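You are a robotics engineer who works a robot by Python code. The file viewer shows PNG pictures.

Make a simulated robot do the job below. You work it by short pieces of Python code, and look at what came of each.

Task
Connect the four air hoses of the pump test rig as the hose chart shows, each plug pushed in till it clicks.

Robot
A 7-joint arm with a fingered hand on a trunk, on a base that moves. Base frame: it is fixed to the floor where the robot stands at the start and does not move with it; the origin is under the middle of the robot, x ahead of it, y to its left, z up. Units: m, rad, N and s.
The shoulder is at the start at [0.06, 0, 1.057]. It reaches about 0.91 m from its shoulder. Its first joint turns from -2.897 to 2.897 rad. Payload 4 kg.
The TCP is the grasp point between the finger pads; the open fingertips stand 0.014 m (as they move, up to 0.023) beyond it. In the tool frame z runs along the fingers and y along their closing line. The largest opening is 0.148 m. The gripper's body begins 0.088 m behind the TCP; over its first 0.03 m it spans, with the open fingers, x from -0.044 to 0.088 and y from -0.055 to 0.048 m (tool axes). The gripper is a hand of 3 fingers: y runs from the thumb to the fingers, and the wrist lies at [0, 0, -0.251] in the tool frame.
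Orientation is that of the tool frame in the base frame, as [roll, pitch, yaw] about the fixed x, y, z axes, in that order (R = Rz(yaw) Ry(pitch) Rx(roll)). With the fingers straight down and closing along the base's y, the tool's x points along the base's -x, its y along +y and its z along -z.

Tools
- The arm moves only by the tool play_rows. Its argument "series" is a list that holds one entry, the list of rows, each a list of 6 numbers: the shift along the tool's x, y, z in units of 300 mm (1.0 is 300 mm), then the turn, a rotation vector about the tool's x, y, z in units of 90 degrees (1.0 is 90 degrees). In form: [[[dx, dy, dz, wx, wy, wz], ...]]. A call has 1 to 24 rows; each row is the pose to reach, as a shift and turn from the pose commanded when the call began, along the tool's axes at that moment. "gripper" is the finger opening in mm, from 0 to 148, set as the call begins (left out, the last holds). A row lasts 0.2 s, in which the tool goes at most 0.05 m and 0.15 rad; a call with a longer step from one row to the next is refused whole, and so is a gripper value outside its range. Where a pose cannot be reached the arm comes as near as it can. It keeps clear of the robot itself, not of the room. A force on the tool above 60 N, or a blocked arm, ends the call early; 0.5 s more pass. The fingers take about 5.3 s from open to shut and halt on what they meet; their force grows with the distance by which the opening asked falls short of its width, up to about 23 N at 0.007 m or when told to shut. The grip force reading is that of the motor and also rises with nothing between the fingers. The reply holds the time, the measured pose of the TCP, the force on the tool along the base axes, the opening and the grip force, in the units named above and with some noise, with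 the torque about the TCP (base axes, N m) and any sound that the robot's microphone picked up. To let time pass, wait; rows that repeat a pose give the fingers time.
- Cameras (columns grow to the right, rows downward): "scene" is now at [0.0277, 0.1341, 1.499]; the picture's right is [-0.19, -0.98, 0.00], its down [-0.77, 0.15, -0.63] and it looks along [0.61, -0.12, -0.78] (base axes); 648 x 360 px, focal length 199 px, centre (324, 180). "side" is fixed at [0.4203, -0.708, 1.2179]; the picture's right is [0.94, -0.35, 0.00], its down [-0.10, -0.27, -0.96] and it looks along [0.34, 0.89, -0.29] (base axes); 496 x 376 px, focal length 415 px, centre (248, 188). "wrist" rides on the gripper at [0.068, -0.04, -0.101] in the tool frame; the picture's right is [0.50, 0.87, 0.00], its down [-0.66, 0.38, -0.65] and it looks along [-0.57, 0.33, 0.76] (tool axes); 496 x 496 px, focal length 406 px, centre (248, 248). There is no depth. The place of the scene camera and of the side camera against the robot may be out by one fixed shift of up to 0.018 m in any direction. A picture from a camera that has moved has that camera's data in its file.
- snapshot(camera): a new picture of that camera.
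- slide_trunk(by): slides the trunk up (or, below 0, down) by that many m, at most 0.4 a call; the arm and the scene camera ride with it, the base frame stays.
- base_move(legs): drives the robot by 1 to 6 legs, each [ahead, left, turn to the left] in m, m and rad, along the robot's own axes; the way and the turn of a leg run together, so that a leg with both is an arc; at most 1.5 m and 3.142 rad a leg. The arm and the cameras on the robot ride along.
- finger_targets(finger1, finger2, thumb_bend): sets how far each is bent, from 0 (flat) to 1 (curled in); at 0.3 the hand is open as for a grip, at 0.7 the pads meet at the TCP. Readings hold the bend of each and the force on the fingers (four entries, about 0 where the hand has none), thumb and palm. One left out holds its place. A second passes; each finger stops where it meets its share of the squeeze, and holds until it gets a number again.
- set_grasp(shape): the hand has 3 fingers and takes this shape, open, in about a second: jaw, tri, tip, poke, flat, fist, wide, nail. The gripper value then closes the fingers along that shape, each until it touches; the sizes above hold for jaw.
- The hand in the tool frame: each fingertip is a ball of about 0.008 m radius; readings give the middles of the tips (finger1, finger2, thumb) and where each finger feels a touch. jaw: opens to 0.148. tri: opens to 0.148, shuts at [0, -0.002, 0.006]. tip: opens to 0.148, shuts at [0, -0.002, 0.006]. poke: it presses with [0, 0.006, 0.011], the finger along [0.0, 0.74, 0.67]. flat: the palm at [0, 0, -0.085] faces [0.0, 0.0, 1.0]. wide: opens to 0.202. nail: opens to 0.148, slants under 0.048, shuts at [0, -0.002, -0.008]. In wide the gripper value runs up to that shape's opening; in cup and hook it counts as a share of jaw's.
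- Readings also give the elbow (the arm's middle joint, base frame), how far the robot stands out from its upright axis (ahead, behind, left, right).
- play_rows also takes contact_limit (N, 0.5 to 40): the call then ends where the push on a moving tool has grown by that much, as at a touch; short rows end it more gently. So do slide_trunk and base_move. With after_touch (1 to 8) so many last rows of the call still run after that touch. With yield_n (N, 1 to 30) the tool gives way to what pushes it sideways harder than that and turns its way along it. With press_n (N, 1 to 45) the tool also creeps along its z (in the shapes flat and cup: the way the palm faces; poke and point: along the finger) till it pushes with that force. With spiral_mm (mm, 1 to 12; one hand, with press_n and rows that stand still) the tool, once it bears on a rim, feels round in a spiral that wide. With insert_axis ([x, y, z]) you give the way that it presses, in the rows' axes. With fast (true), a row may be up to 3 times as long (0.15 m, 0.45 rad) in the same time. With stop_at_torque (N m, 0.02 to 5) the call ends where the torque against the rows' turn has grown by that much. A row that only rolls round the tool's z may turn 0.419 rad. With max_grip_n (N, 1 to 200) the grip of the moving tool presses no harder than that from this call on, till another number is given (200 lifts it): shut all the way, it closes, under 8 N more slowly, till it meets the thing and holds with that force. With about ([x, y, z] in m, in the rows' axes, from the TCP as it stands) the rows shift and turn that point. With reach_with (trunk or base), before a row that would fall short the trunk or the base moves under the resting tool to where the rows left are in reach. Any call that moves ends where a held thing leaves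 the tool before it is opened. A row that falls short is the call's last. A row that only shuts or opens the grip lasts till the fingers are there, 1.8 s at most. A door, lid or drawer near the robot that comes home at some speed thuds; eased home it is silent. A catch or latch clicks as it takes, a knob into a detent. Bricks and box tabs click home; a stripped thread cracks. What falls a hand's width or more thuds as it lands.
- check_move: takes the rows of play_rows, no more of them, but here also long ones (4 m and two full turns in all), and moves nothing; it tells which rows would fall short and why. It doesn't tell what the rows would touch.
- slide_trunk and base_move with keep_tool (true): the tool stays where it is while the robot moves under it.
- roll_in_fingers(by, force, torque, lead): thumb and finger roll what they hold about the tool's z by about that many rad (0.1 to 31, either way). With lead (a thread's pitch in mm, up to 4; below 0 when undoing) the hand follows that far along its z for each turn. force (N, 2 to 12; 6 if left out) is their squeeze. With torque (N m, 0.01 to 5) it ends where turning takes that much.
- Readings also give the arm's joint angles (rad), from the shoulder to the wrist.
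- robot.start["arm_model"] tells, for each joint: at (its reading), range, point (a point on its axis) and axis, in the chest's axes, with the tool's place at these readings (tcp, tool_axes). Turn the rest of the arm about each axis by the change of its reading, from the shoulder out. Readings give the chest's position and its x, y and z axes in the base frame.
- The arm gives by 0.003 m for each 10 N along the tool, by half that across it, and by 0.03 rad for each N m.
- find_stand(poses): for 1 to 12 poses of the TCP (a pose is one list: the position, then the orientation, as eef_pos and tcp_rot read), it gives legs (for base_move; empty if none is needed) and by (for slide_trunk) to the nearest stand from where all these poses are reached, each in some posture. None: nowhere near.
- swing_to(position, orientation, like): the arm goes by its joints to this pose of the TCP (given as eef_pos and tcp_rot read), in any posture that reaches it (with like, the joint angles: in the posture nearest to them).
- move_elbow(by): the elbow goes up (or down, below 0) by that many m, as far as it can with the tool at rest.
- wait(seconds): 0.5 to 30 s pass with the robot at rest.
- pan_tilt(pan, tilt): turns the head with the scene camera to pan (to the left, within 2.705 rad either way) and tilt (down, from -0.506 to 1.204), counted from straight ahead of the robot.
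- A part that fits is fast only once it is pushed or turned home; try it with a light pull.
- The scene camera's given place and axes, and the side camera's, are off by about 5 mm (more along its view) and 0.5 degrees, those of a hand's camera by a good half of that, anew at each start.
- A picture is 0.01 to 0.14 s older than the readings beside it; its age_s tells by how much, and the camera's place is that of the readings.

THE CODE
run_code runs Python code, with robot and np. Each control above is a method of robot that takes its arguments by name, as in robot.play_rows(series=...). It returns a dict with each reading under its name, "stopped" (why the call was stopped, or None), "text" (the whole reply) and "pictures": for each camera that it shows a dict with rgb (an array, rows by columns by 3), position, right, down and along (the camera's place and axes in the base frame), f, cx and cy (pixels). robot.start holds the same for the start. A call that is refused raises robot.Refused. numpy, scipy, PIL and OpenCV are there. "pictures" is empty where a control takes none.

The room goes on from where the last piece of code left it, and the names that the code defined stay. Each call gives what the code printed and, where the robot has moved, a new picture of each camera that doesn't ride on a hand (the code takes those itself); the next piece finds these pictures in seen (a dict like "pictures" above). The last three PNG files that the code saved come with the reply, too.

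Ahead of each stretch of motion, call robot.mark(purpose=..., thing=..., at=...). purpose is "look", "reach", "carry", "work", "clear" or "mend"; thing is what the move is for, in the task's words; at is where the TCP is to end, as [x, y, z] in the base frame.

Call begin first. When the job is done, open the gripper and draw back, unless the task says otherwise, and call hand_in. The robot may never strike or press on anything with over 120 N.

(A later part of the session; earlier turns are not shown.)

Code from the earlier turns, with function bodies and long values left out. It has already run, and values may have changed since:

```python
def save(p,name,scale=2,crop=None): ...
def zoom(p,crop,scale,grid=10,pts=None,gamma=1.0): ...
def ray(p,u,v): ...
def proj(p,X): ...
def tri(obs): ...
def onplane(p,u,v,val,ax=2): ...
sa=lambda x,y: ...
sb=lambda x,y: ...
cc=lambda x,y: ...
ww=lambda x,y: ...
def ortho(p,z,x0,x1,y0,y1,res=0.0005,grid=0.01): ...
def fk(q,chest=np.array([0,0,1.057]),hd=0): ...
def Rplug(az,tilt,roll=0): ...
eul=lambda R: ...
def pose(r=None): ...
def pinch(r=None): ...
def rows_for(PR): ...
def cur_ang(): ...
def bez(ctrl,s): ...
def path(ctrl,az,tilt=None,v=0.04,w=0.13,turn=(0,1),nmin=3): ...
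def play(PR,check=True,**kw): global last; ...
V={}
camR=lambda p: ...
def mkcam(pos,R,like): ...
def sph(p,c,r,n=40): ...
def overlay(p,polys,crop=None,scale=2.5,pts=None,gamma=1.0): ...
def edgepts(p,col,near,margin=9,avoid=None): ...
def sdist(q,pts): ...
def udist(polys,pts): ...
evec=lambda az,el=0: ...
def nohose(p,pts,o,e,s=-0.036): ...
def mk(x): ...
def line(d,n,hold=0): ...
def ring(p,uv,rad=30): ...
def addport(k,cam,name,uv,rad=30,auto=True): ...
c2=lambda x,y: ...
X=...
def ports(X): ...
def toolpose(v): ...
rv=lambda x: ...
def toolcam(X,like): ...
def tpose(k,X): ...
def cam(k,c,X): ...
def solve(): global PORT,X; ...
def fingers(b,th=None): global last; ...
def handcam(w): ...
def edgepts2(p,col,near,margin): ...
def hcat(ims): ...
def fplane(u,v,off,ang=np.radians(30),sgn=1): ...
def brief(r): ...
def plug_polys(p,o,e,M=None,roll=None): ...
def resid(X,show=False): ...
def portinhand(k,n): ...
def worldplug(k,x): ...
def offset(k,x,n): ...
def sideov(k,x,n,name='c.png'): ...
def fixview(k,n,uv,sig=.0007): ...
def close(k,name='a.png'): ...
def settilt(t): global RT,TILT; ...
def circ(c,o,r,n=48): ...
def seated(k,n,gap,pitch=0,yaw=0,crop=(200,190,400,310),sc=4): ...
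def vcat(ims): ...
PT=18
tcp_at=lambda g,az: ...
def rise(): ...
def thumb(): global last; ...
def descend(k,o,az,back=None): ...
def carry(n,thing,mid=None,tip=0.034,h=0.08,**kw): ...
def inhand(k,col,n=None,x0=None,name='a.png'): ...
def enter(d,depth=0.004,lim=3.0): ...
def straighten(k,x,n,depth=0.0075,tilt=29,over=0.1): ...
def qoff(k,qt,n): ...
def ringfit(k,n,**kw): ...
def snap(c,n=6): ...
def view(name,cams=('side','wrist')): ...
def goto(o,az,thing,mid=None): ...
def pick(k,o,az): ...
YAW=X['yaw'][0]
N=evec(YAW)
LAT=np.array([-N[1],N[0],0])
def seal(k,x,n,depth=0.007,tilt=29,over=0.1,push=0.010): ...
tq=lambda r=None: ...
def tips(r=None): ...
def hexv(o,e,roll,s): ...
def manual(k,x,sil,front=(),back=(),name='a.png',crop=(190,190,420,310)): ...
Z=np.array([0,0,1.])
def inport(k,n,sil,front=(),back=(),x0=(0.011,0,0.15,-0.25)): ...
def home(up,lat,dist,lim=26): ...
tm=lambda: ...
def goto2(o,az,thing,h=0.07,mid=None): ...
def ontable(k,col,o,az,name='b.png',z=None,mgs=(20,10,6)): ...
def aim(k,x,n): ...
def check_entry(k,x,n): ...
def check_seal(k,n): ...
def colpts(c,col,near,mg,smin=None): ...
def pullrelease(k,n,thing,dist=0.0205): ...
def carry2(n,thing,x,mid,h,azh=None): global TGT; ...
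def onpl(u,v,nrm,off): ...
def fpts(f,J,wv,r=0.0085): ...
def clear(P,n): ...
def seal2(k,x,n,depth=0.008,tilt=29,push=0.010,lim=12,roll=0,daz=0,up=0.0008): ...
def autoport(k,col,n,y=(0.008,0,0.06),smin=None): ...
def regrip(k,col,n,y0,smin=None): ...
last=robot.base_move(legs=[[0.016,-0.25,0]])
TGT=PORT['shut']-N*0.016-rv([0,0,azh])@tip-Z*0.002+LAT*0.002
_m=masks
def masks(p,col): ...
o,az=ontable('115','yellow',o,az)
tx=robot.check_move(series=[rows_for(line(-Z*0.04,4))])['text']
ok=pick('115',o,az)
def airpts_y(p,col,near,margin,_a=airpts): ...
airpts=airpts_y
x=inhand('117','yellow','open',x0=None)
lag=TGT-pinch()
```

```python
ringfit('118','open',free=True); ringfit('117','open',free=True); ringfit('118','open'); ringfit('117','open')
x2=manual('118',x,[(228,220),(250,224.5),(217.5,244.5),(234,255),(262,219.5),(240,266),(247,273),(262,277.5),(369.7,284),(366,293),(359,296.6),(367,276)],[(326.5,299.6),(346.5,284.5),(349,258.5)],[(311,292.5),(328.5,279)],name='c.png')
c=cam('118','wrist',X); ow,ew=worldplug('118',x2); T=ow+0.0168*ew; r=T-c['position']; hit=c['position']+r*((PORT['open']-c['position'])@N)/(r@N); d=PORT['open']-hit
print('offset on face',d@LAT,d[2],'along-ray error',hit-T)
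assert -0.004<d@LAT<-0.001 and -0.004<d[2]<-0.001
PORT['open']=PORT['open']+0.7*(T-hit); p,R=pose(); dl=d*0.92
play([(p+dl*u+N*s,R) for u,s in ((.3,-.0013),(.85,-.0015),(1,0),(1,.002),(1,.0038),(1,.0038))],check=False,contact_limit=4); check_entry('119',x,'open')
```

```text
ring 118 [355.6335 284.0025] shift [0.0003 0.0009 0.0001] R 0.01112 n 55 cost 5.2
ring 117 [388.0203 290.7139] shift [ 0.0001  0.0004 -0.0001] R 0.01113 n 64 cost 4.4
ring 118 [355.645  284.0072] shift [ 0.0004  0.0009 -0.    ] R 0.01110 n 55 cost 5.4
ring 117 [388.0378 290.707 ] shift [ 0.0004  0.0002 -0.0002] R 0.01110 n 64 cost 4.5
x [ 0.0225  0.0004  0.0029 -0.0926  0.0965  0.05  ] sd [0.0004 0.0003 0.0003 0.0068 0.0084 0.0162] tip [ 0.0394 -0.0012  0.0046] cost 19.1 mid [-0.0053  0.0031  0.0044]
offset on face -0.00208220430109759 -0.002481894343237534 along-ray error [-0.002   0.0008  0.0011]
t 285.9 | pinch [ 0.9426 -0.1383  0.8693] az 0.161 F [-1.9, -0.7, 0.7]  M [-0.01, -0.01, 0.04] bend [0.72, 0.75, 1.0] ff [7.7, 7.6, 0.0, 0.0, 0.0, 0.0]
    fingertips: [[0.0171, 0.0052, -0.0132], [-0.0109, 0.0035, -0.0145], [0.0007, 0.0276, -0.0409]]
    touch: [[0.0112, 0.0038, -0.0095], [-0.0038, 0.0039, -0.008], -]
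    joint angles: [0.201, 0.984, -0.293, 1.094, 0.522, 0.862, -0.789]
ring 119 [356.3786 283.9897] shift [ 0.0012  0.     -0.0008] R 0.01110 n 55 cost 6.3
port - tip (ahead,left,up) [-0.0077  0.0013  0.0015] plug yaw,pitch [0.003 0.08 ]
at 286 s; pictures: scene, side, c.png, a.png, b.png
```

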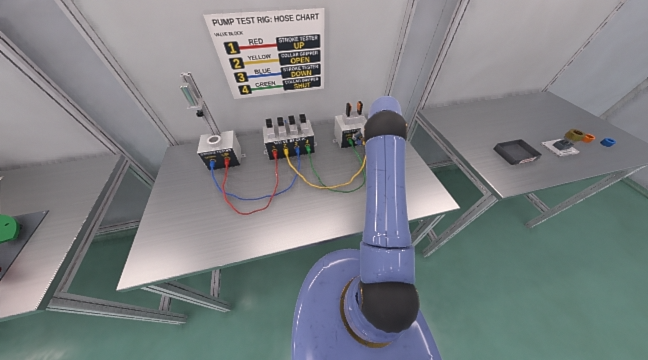

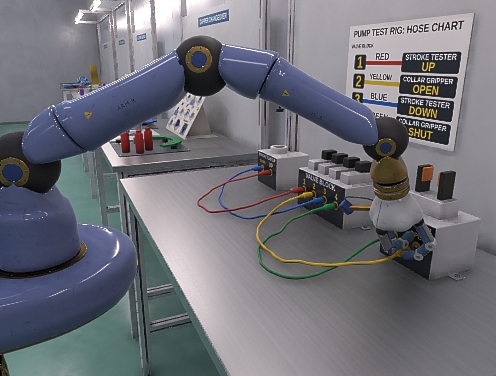

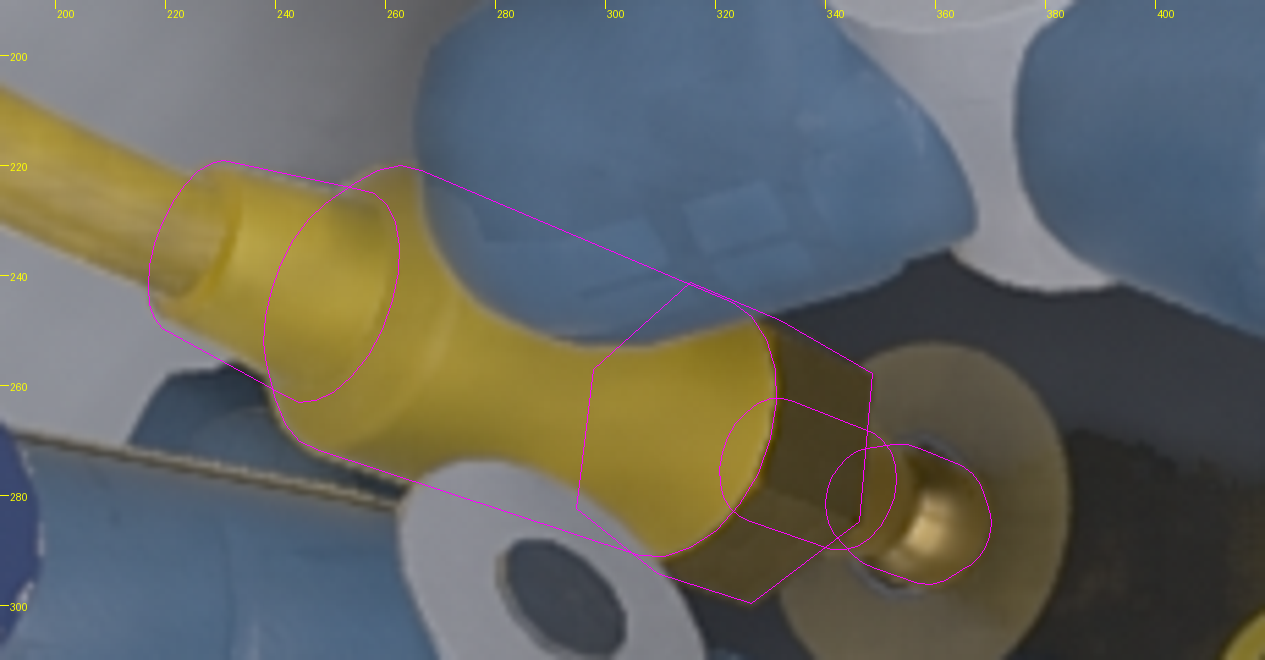

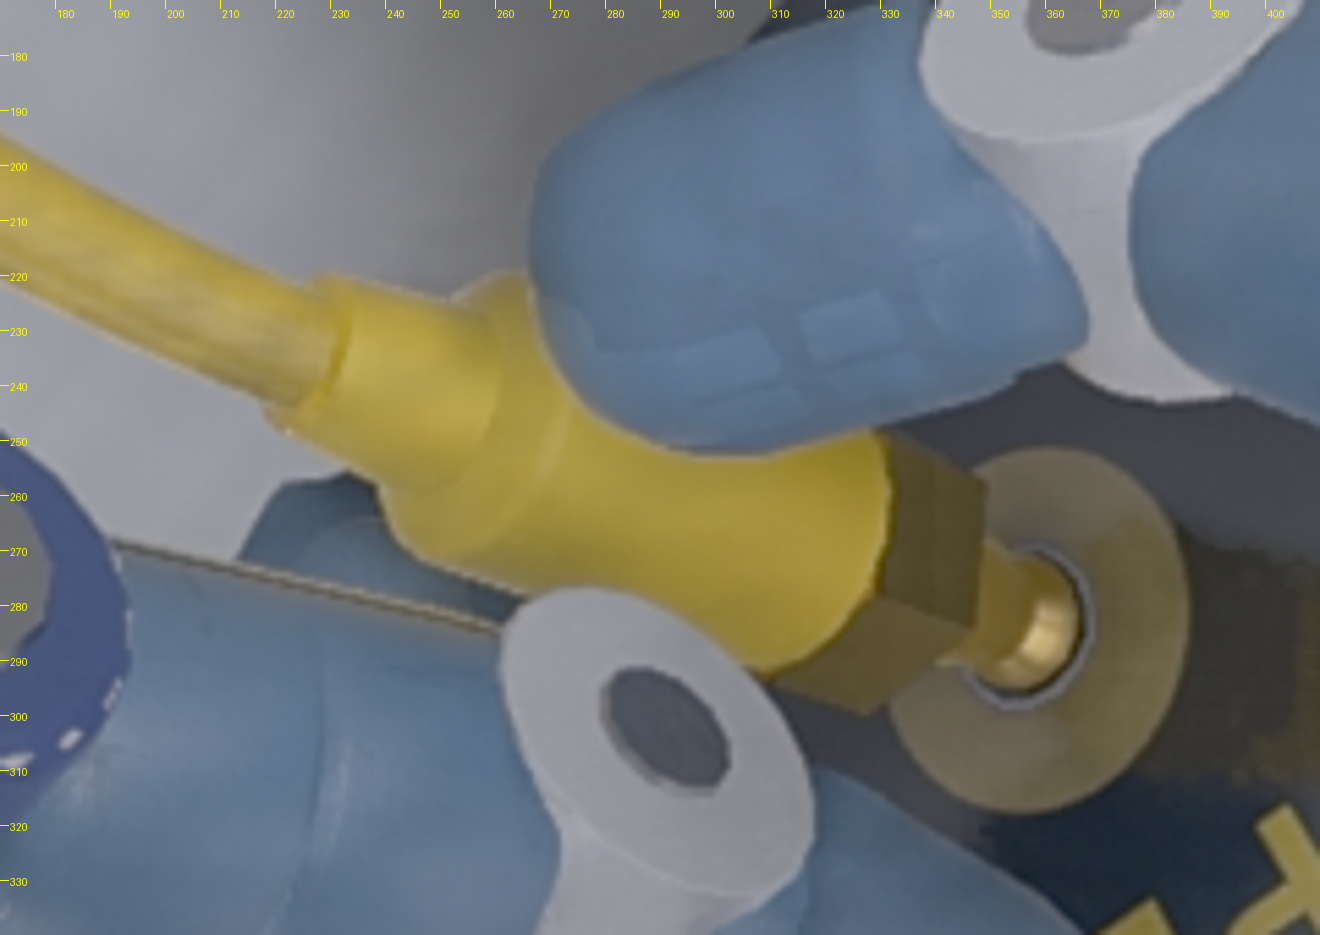

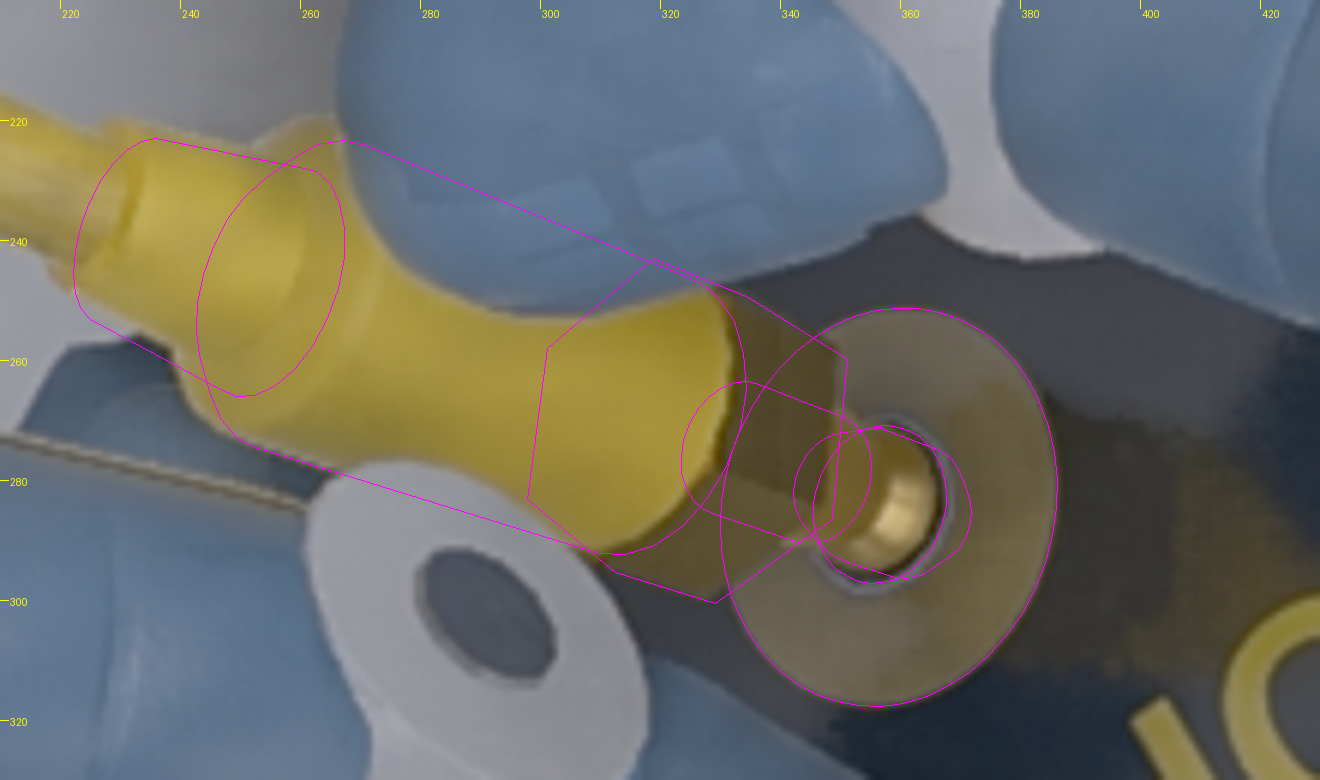

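```python
PORT['open']=PORT['open']-0.7*(T-hit); ringfit('119','open'); offset('119',x2,'open')
qt,L=seal2('119',x2,'open',daz=0.01,up=0.0006,push=0.011); check_seal('120','open'); ow,ew,y,md=autoport('120','yellow','open',smin=70)
```

```text
ring 119 [356.3626 283.9877] shift [ 0.      0.0005 -0.0001] R 0.01110 n 55 cost 4.6
port - tip (ahead,left,up) [-0.0055  0.0008  0.0007] plug yaw,pitch [0.002 0.096]
L 0.0430 move [0.0023, 0.0009, 0.0055]
t 288.1 | pinch [ 0.9537 -0.138   0.8751] az 0.079 F [-6.5, -0.7, -0.8]  M [0.03, -0.05, 0.03] bend [0.72, 0.75, 1.0] ff [7.9, 8.4, 0.0, 0.1, 0.0, 0.0]
    fingertips: [[0.0169, 0.004, -0.0137], [-0.0104, 0.002, -0.0151], [0.0007, 0.0276, -0.0409]]
    touch: [[0.0114, 0.0036, -0.0091], [-0.0034, 0.0027, -0.0091], -]
    joint angles: [0.246, 0.899, -0.19, 1.29, 0.648, 0.576, -0.885]
ring 120 [320.224  249.6996] shift [ 0.0005  0.0008 -0.0001] R 0.01110 n 28 cost 2.7
port - pinch point [ 0.0247  0.0001 -0.0008]
port - pinch point [ 0.0262 -0.0011  0.0004]
port - pinch point [ 0.0289 -0.0004 -0.0042]
gap,yaw,pitch [-0.0045  0.2244  0.2002] med 1.47 n 67
at 288 s; pictures: scene, side, a.png, b.png
```

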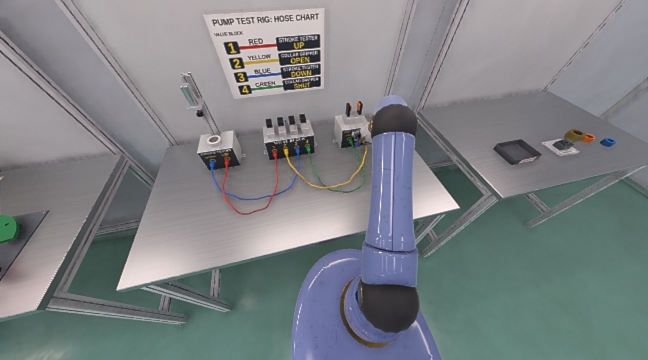

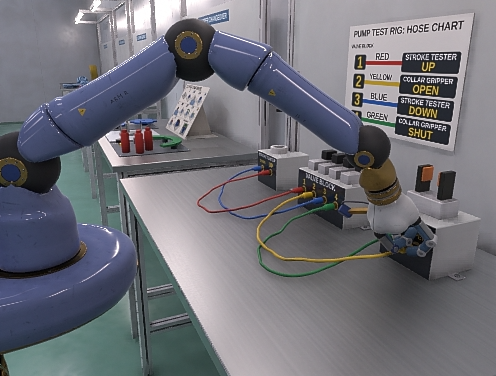

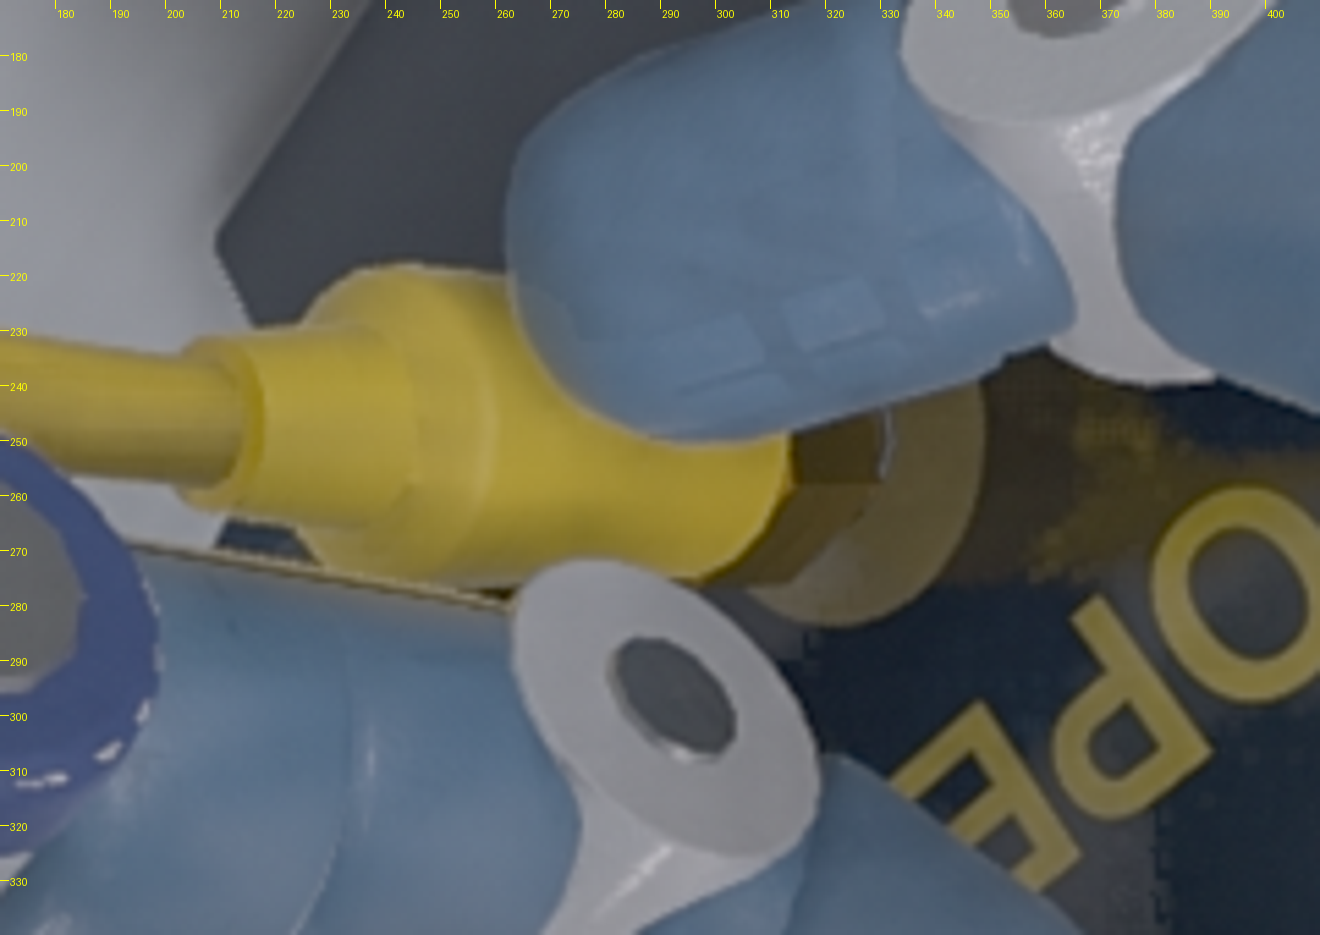

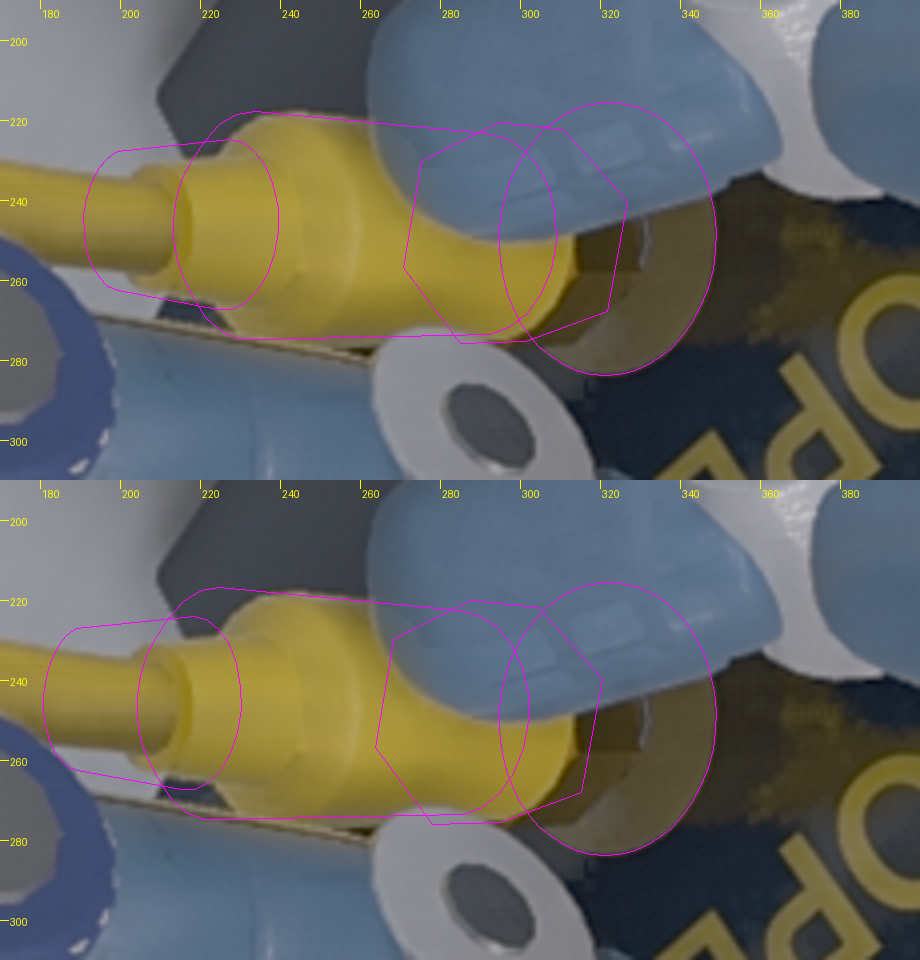

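```python
masks=_m
ow,ew,y,md=autoport('120','yellow','open',(0.005,0,0),smin=50); assert md<1.0 and 0.003<y[0]<0.007
ok=regrip('121','yellow','open',y,50); print(ok)
close('122'); X['n122']=X['n121']*.6; d=qoff('122',tm(),'open')
if ok: dt=qoff('122',tq(),'open')
```

```text
gap,yaw,pitch [0.0035 0.0213 0.0133] med 0.72 n 46
t 289.4 | pinch [ 0.957  -0.1362  0.8752] az 0.079 F [-0.7, 1.1, 0.8] [-1.01, 0.45, 0.12] M [-0.02, 0.0, 0.03] bend [0.69, 0.71, 1.0] ff [3.3, 2.6, 0.0, 0.0, 0.1, 0.0]
    fingertips: [[0.0143, 0.0074, -0.0016], [-0.0108, 0.005, -0.0015], [0.0007, 0.0276, -0.0409]]
    touch: [[0.0089, 0.0082, -0.0036], [-0.0054, 0.0062, -0.0028], -]
    joint angles: [0.243, 0.902, -0.192, 1.283, 0.646, 0.579, -0.88]
grip 3.1 0.0307
t 290.3 | pinch [ 0.9546 -0.1379  0.876 ] az 0.079 F [-1.6, -1.1, 0.2]  M [0.02, 0.01, 0.02] bend [0.59, 0.61, 1.0] ff [0.1, 0.0, 0.1, 0.1, 0.0, 0.0]
    fingertips: [[0.0233, 0.0147, 0.0083], [-0.0209, 0.0113, 0.0062], [-0.0004, 0.0285, -0.0388]]
    joint angles: [0.246, 0.894, -0.19, 1.295, 0.648, 0.574, -0.885]
    stopped in row 4: the held thing left the tool; the commanded pose is now the measured one
ring 121 [319.8017 248.1071] shift [0.0002 0.0012 0.0007] R 0.01110 n 51 cost 5.9
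gap,yaw,pitch [0.0054 0.0118 0.0426] med 0.44 n 99
move -0.02785789949840239 0.0022932145350741677 0.01090745924599712
t 291.4 | pinch [ 0.927  -0.1363  0.8883] az 0.079 F [-0.1, -0.6, -0.1]  M [-0.02, 0.0, -0.01] bend [0.63, 0.63, 1.0] ff [0.0, 0.0, 0.1, 0.0, 0.0, 0.0]
    fingertips: [[0.0192, 0.0112, 0.0061], [-0.0193, 0.0108, 0.0055], [0.0003, 0.0292, -0.039]]
    joint angles: [0.269, 0.801, -0.162, 1.436, 0.656, 0.531, -0.937]
t 293.0 | pinch [ 0.9268 -0.1366  0.8885] az 0.079 F [-0.9, 0.2, 0.9] [-0.27, 0.11, 0.57] M [0.01, 0.0, -0.04] bend [0.68, 0.68, 1.0] ff [8.3, 8.7, 0.0, 0.1, 0.0, 0.0]
    fingertips: [[0.0093, 0.0041, 0.0083], [-0.0102, 0.0048, 0.0071], [-0.0002, 0.0285, -0.0399]]
    touch: [[0.0054, 0.0059, 0.0082], [-0.005, 0.0055, 0.0085], -]
    joint angles: [0.269, 0.801, -0.164, 1.435, 0.656, 0.532, -0.935]
grip 8.6 0.0393
True
port - pinch point [0.0444 0.0006 0.0008]
port - pinch point [ 0.043  -0.0001  0.0008]
at 293 s; pictures: scene, side, b.png, a.png
```

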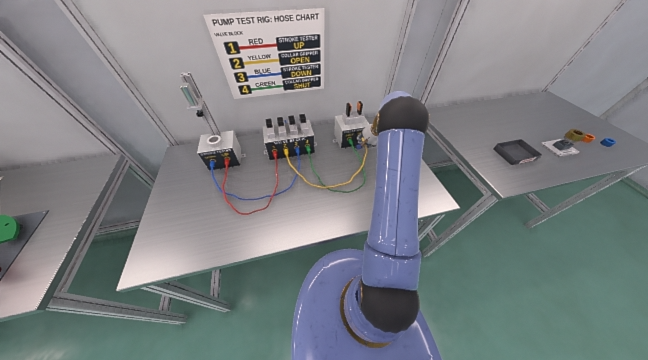

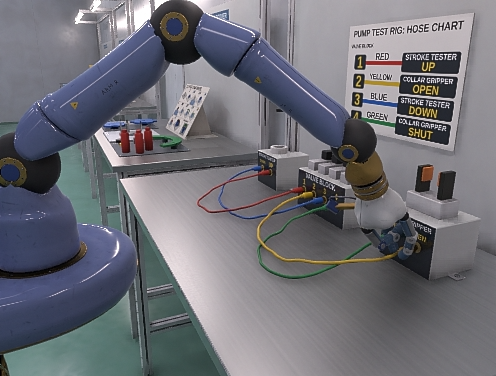

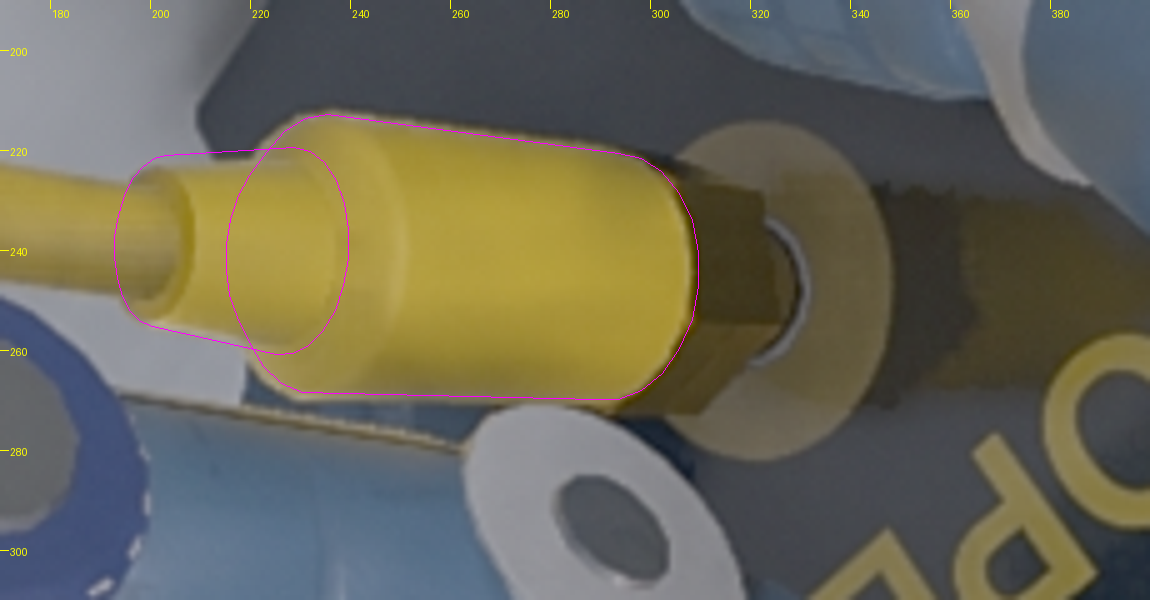

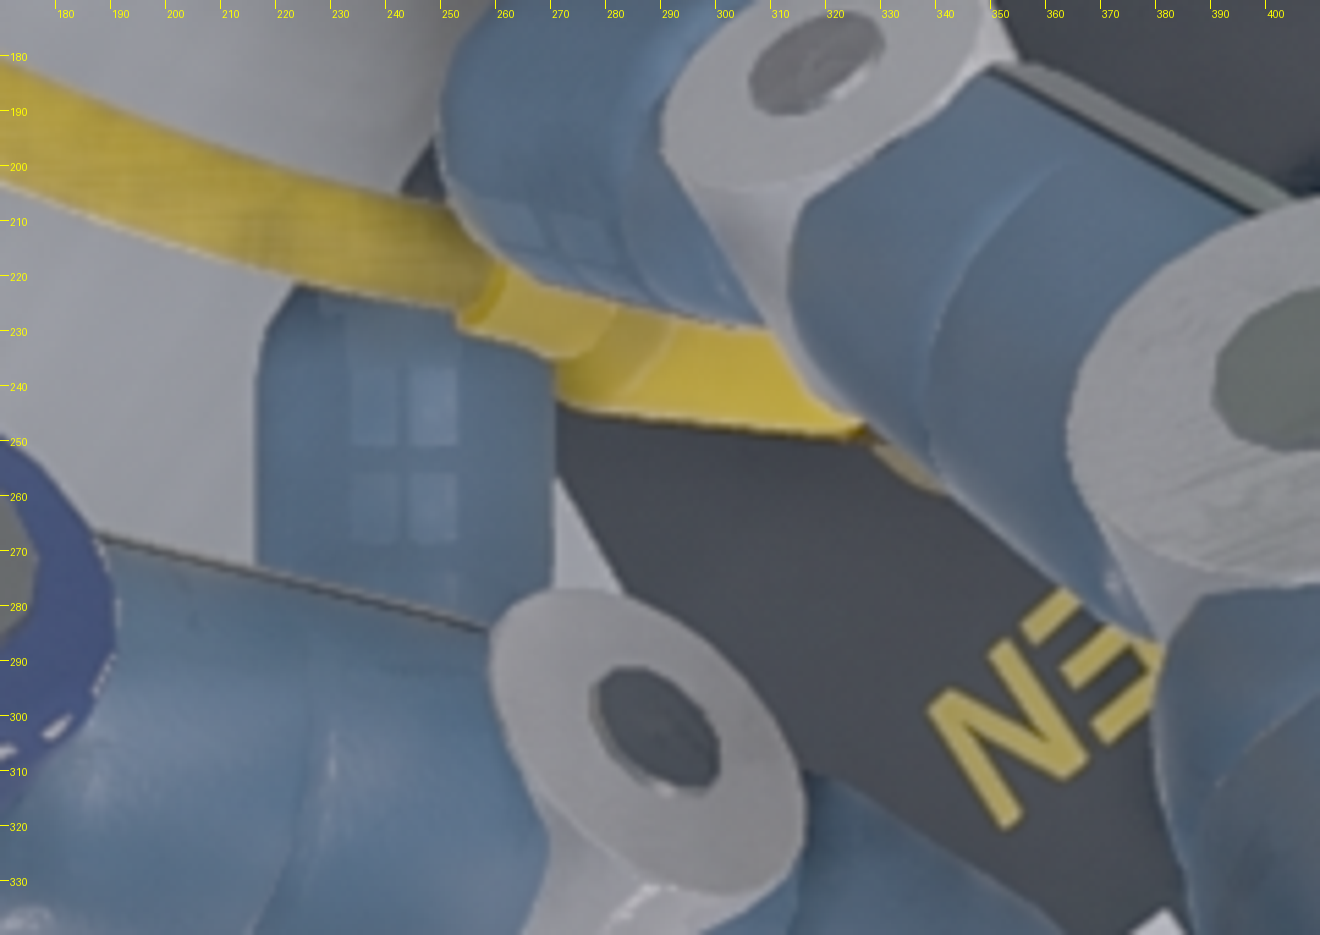

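```python
home(0.0019,0.0002,0.0444-0.0373+0.0136)
snapped='heard: snap' in last['text']; print(snapped)
close('123'); X['n123']=np.zeros(6); qoff('123',tm(),'open'); seated('123','open',0.001,crop=(170,170,400,310),sc=5).save('a.png')
if snapped: pullrelease('124','open','yellow hose plug',0.019)
```

```text
t 296.1 | pinch [ 0.9411 -0.1374  0.8906] az 0.077 F [-18.5, -1.1, 5.3] [-18.94, -0.58, 3.54] M [0.01, 0.12, 0.04] bend [0.69, 0.7, 1.0] ff [13.8, 10.7, 0.0, 0.0, 0.0, 0.0]
    fingertips: [[0.0106, -0.0021, 0.0073], [-0.0087, -0.0021, 0.0066], [0.0001, 0.028, -0.039]]
    touch: [[0.0076, 0.0009, 0.0088], [-0.0054, 0.0018, 0.0086], -]
    joint angles: [0.248, 0.843, -0.19, 1.347, 0.632, 0.581, -0.883]
    heard: snap
True
port - pinch point [0.0366 0.0014 0.0021]
t 297.5 | pinch [ 0.9284 -0.1354  0.8891] az 0.078 F [1.1, -0.4, -1.5] [-0.14, -0.88, -1.45] M [0.01, 0.05, 0.0] bend [0.67, 0.66, 1.0] ff [6.9, 8.2, 0.0, 0.0, 0.0, 0.1]
    fingertips: [[0.0094, 0.0085, 0.0074], [-0.0108, 0.0088, 0.0067], [0.0001, 0.0272, -0.0426]]
    touch: [[0.0035, 0.0101, 0.0074], [-0.0071, 0.0121, 0.0078], -]
    joint angles: [0.267, 0.803, -0.162, 1.428, 0.648, 0.534, -0.925]
port - pinch point [ 0.0397  0.0008 -0.0008]
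t 298.6 | pinch [ 0.9291 -0.1365  0.8889] az 0.078 F [-0.3, -0.8, 0.7] [0.32, -0.15, -0.24] M [0.02, 0.02, 0.01] bend [0.63, 0.63, 1.0] ff [0.0, 0.0, 0.0, 0.1, 0.2, 0.0]
    fingertips: [[0.0169, 0.0113, 0.0063], [-0.0182, 0.0109, 0.0065], [0.0001, 0.0277, -0.0393]]
    joint angles: [0.267, 0.801, -0.161, 1.429, 0.648, 0.534, -0.925]
grip 0.1 0.0357
ring 124 [339.7983 231.9959] shift [0.0003 0.0012 0.0001] R 0.01110 n 26 cost 9.4
at 299 s; pictures: scene, side, a.png, b.png
```

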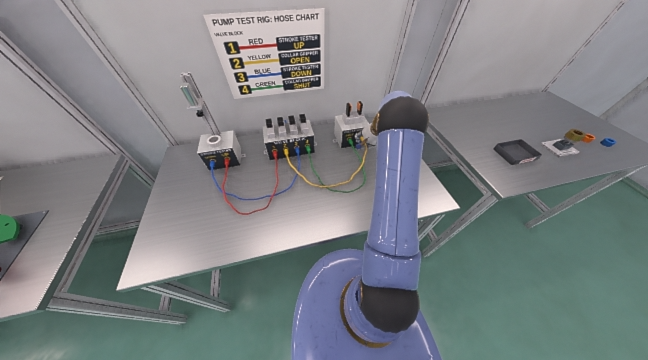

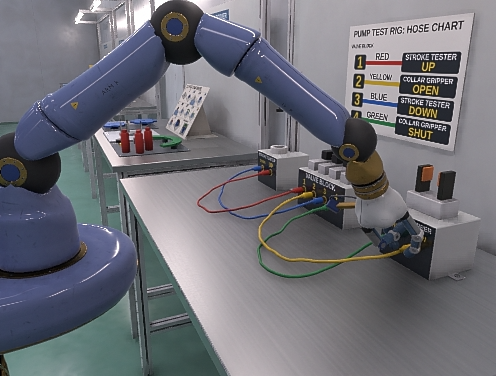

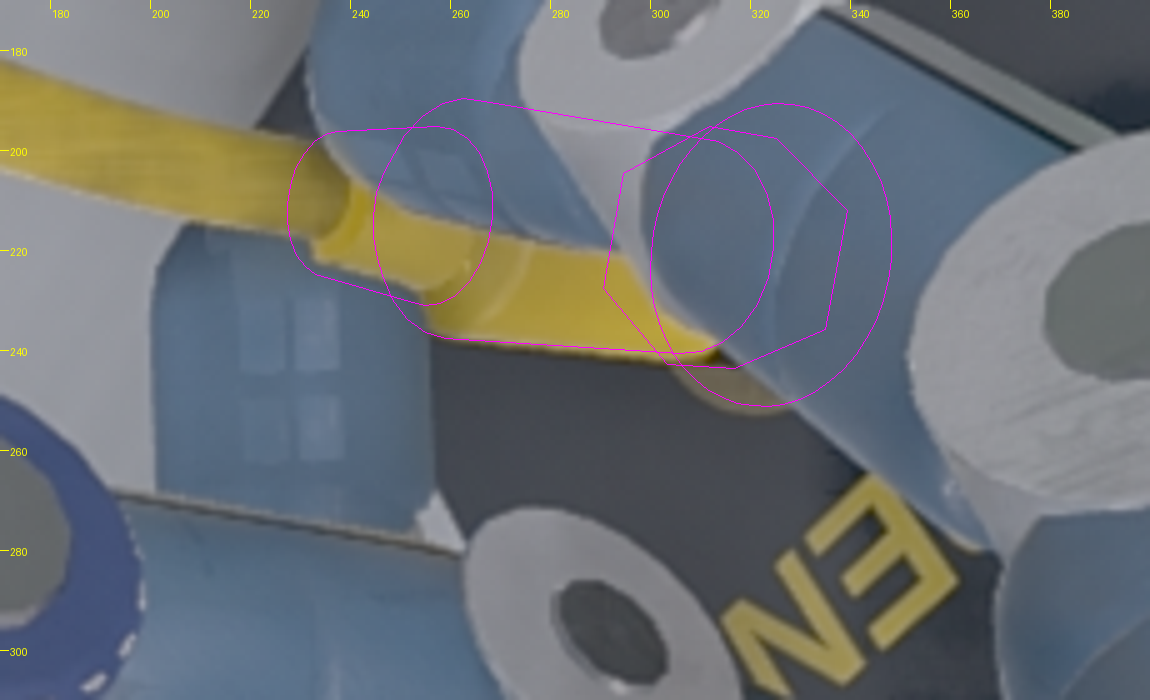

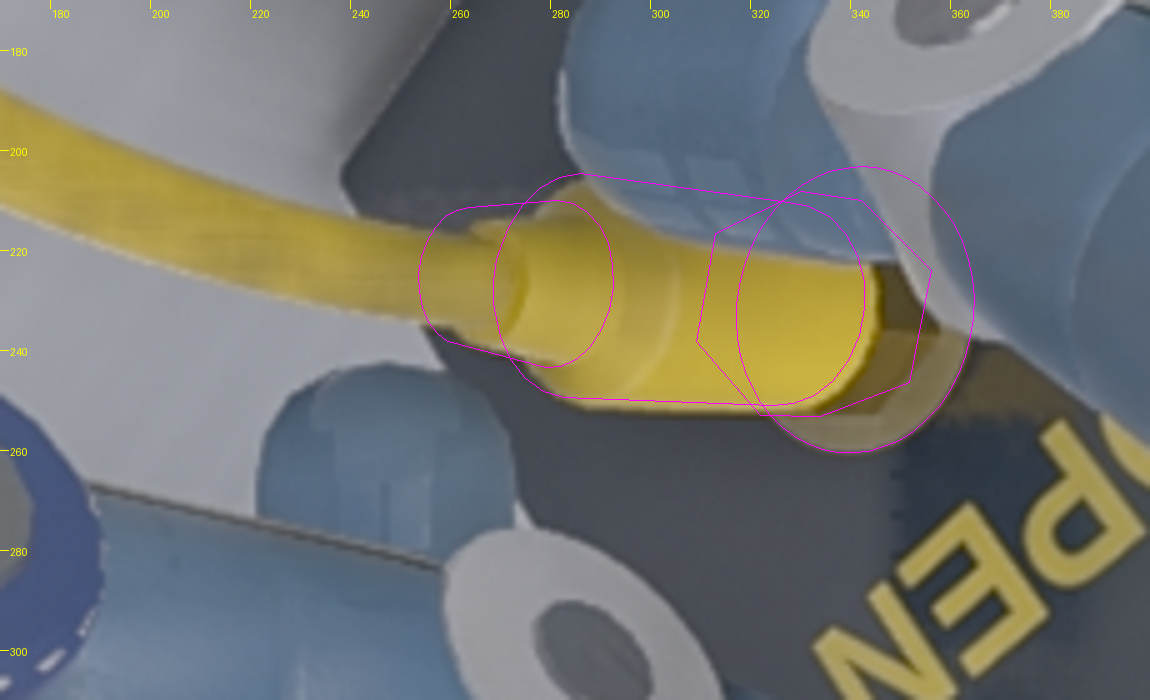

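```python
c=pinch(); goal=np.array([0.76,-0.17,1.06]); settilt(PT)
robot.mark(purpose='clear',thing='yellow hose plug',at=tcp_at(goal,YAW))
play(path([c+Z*0.06-N*0.008,c+Z*0.12-N*0.04,goal],YAW,v=0.03,w=0.1,turn=(0.15,1)),gripper=70)
v=view('125',('side','scene','wrist')); v['side']['rgb']=snap('side',16)['rgb']; v['scene']['rgb']=snap('scene',16)['rgb']
save(v['side'],'a.png',4,(180,0,496,300)); save(v['scene'],'b.png',5,(170,0,410,230))
c=cam('125','side',X); overlay(c,[q for n in PORT for q in plug_polys(c,PORT[n]-0.0005*N,N)[:1]],(240,155,440,275),6.5,gamma=.75).save('c.png')
```

```text
check: every row is in reach
fingertips at the last pose, as now bent (base frame): [[0.764, -0.153, 1.047], [0.767, -0.188, 1.047], [0.768, -0.17, 1.095]]
t 301.4 | pinch [ 0.7582 -0.1717  1.0598] az 0.070 F [0.4, 0.2, -0.3]  M [0.0, 0.01, -0.02] bend [0.51, 0.51, 0.49] ff [0.1, 0.0, 0.0, 0.0, 0.0, 0.0]
    fingertips: [[0.0375, 0.0224, 0.0053], [-0.0366, 0.0213, 0.0046], [0.0, -0.0426, 0.0053]]
    joint angles: [0.251, 0.293, -0.363, 1.66, 0.36, 0.977, -0.817]
at 301 s; pictures: scene, side, a.png, b.png, c.png
```

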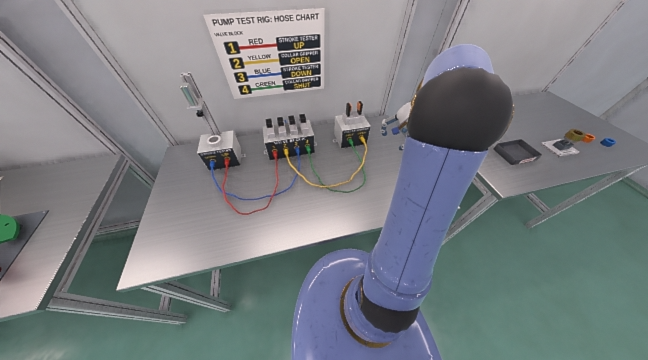

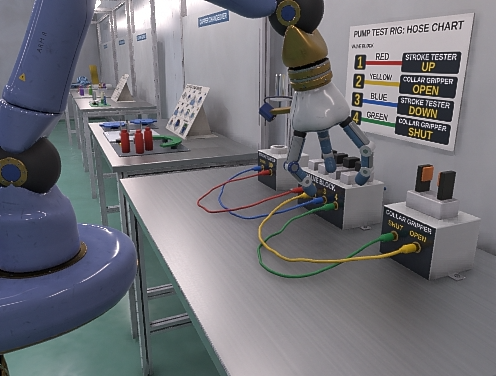

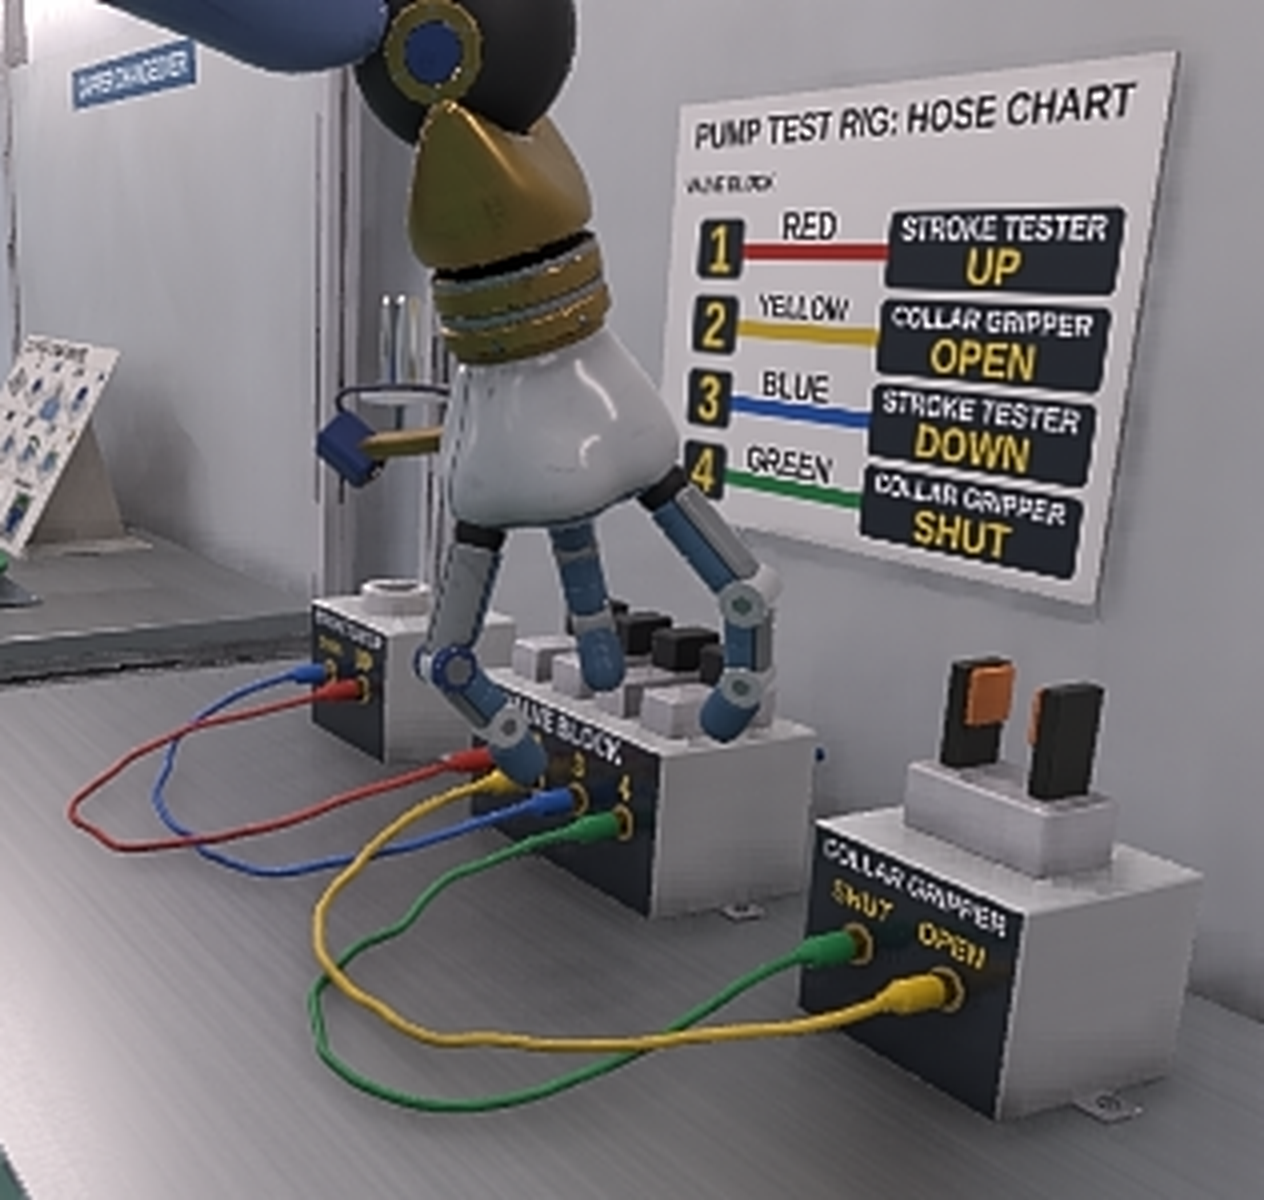

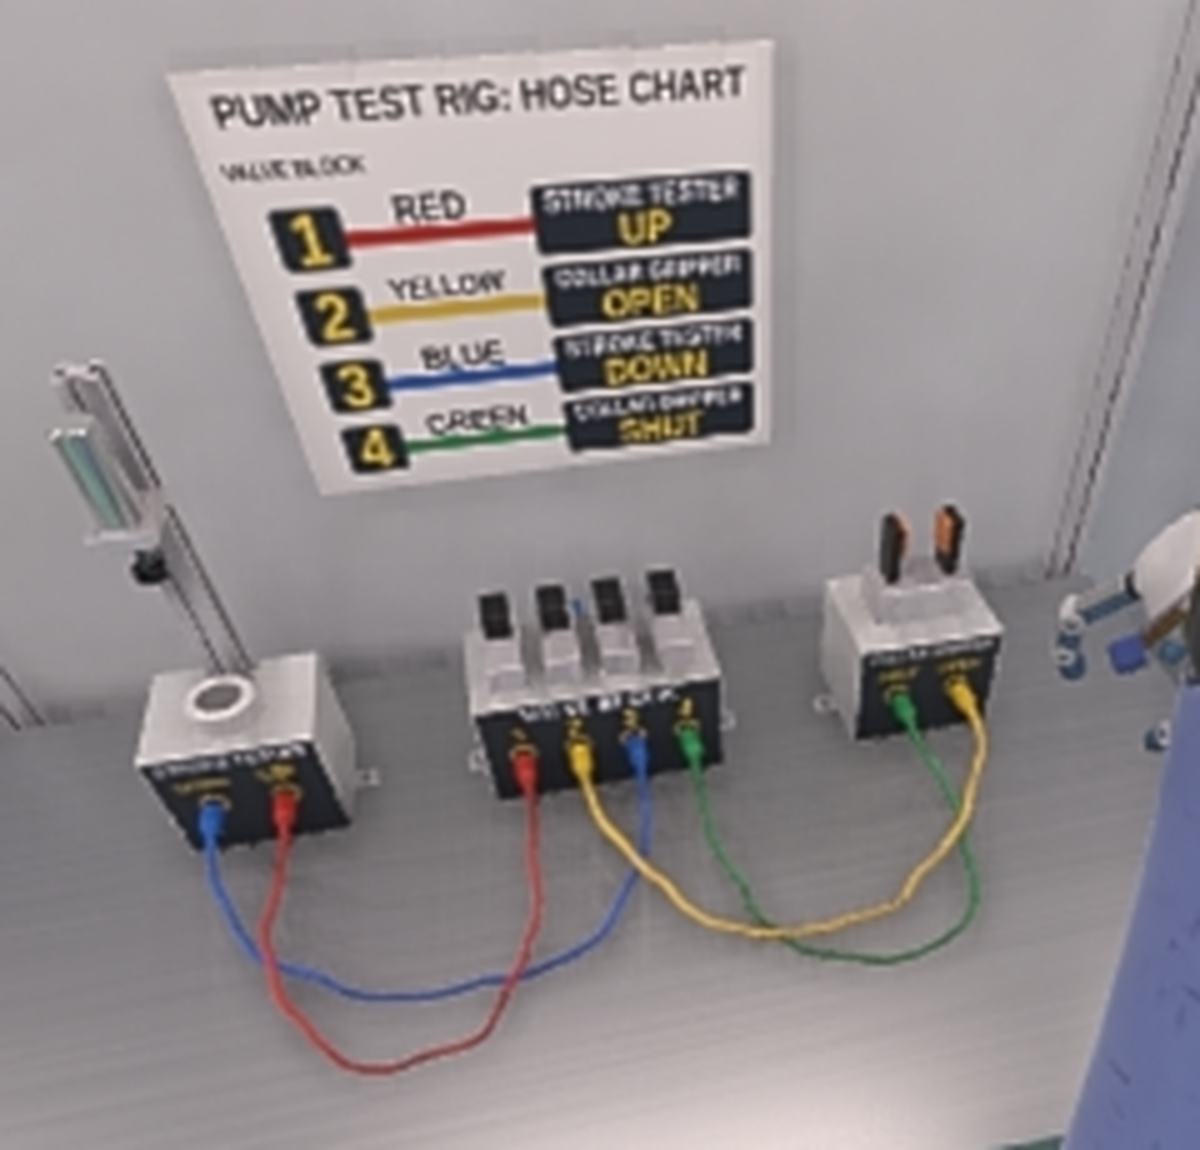

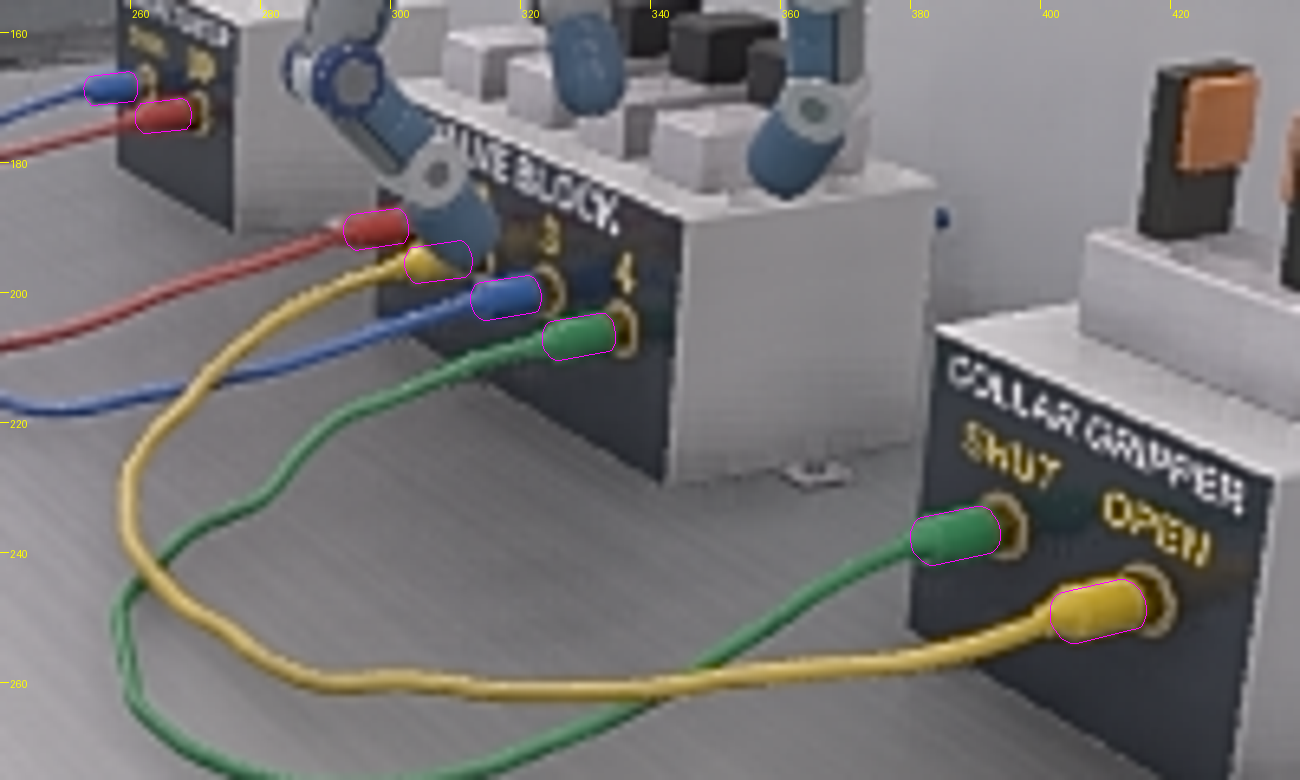

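Request:
hand_in()

```text
Handed in.
```

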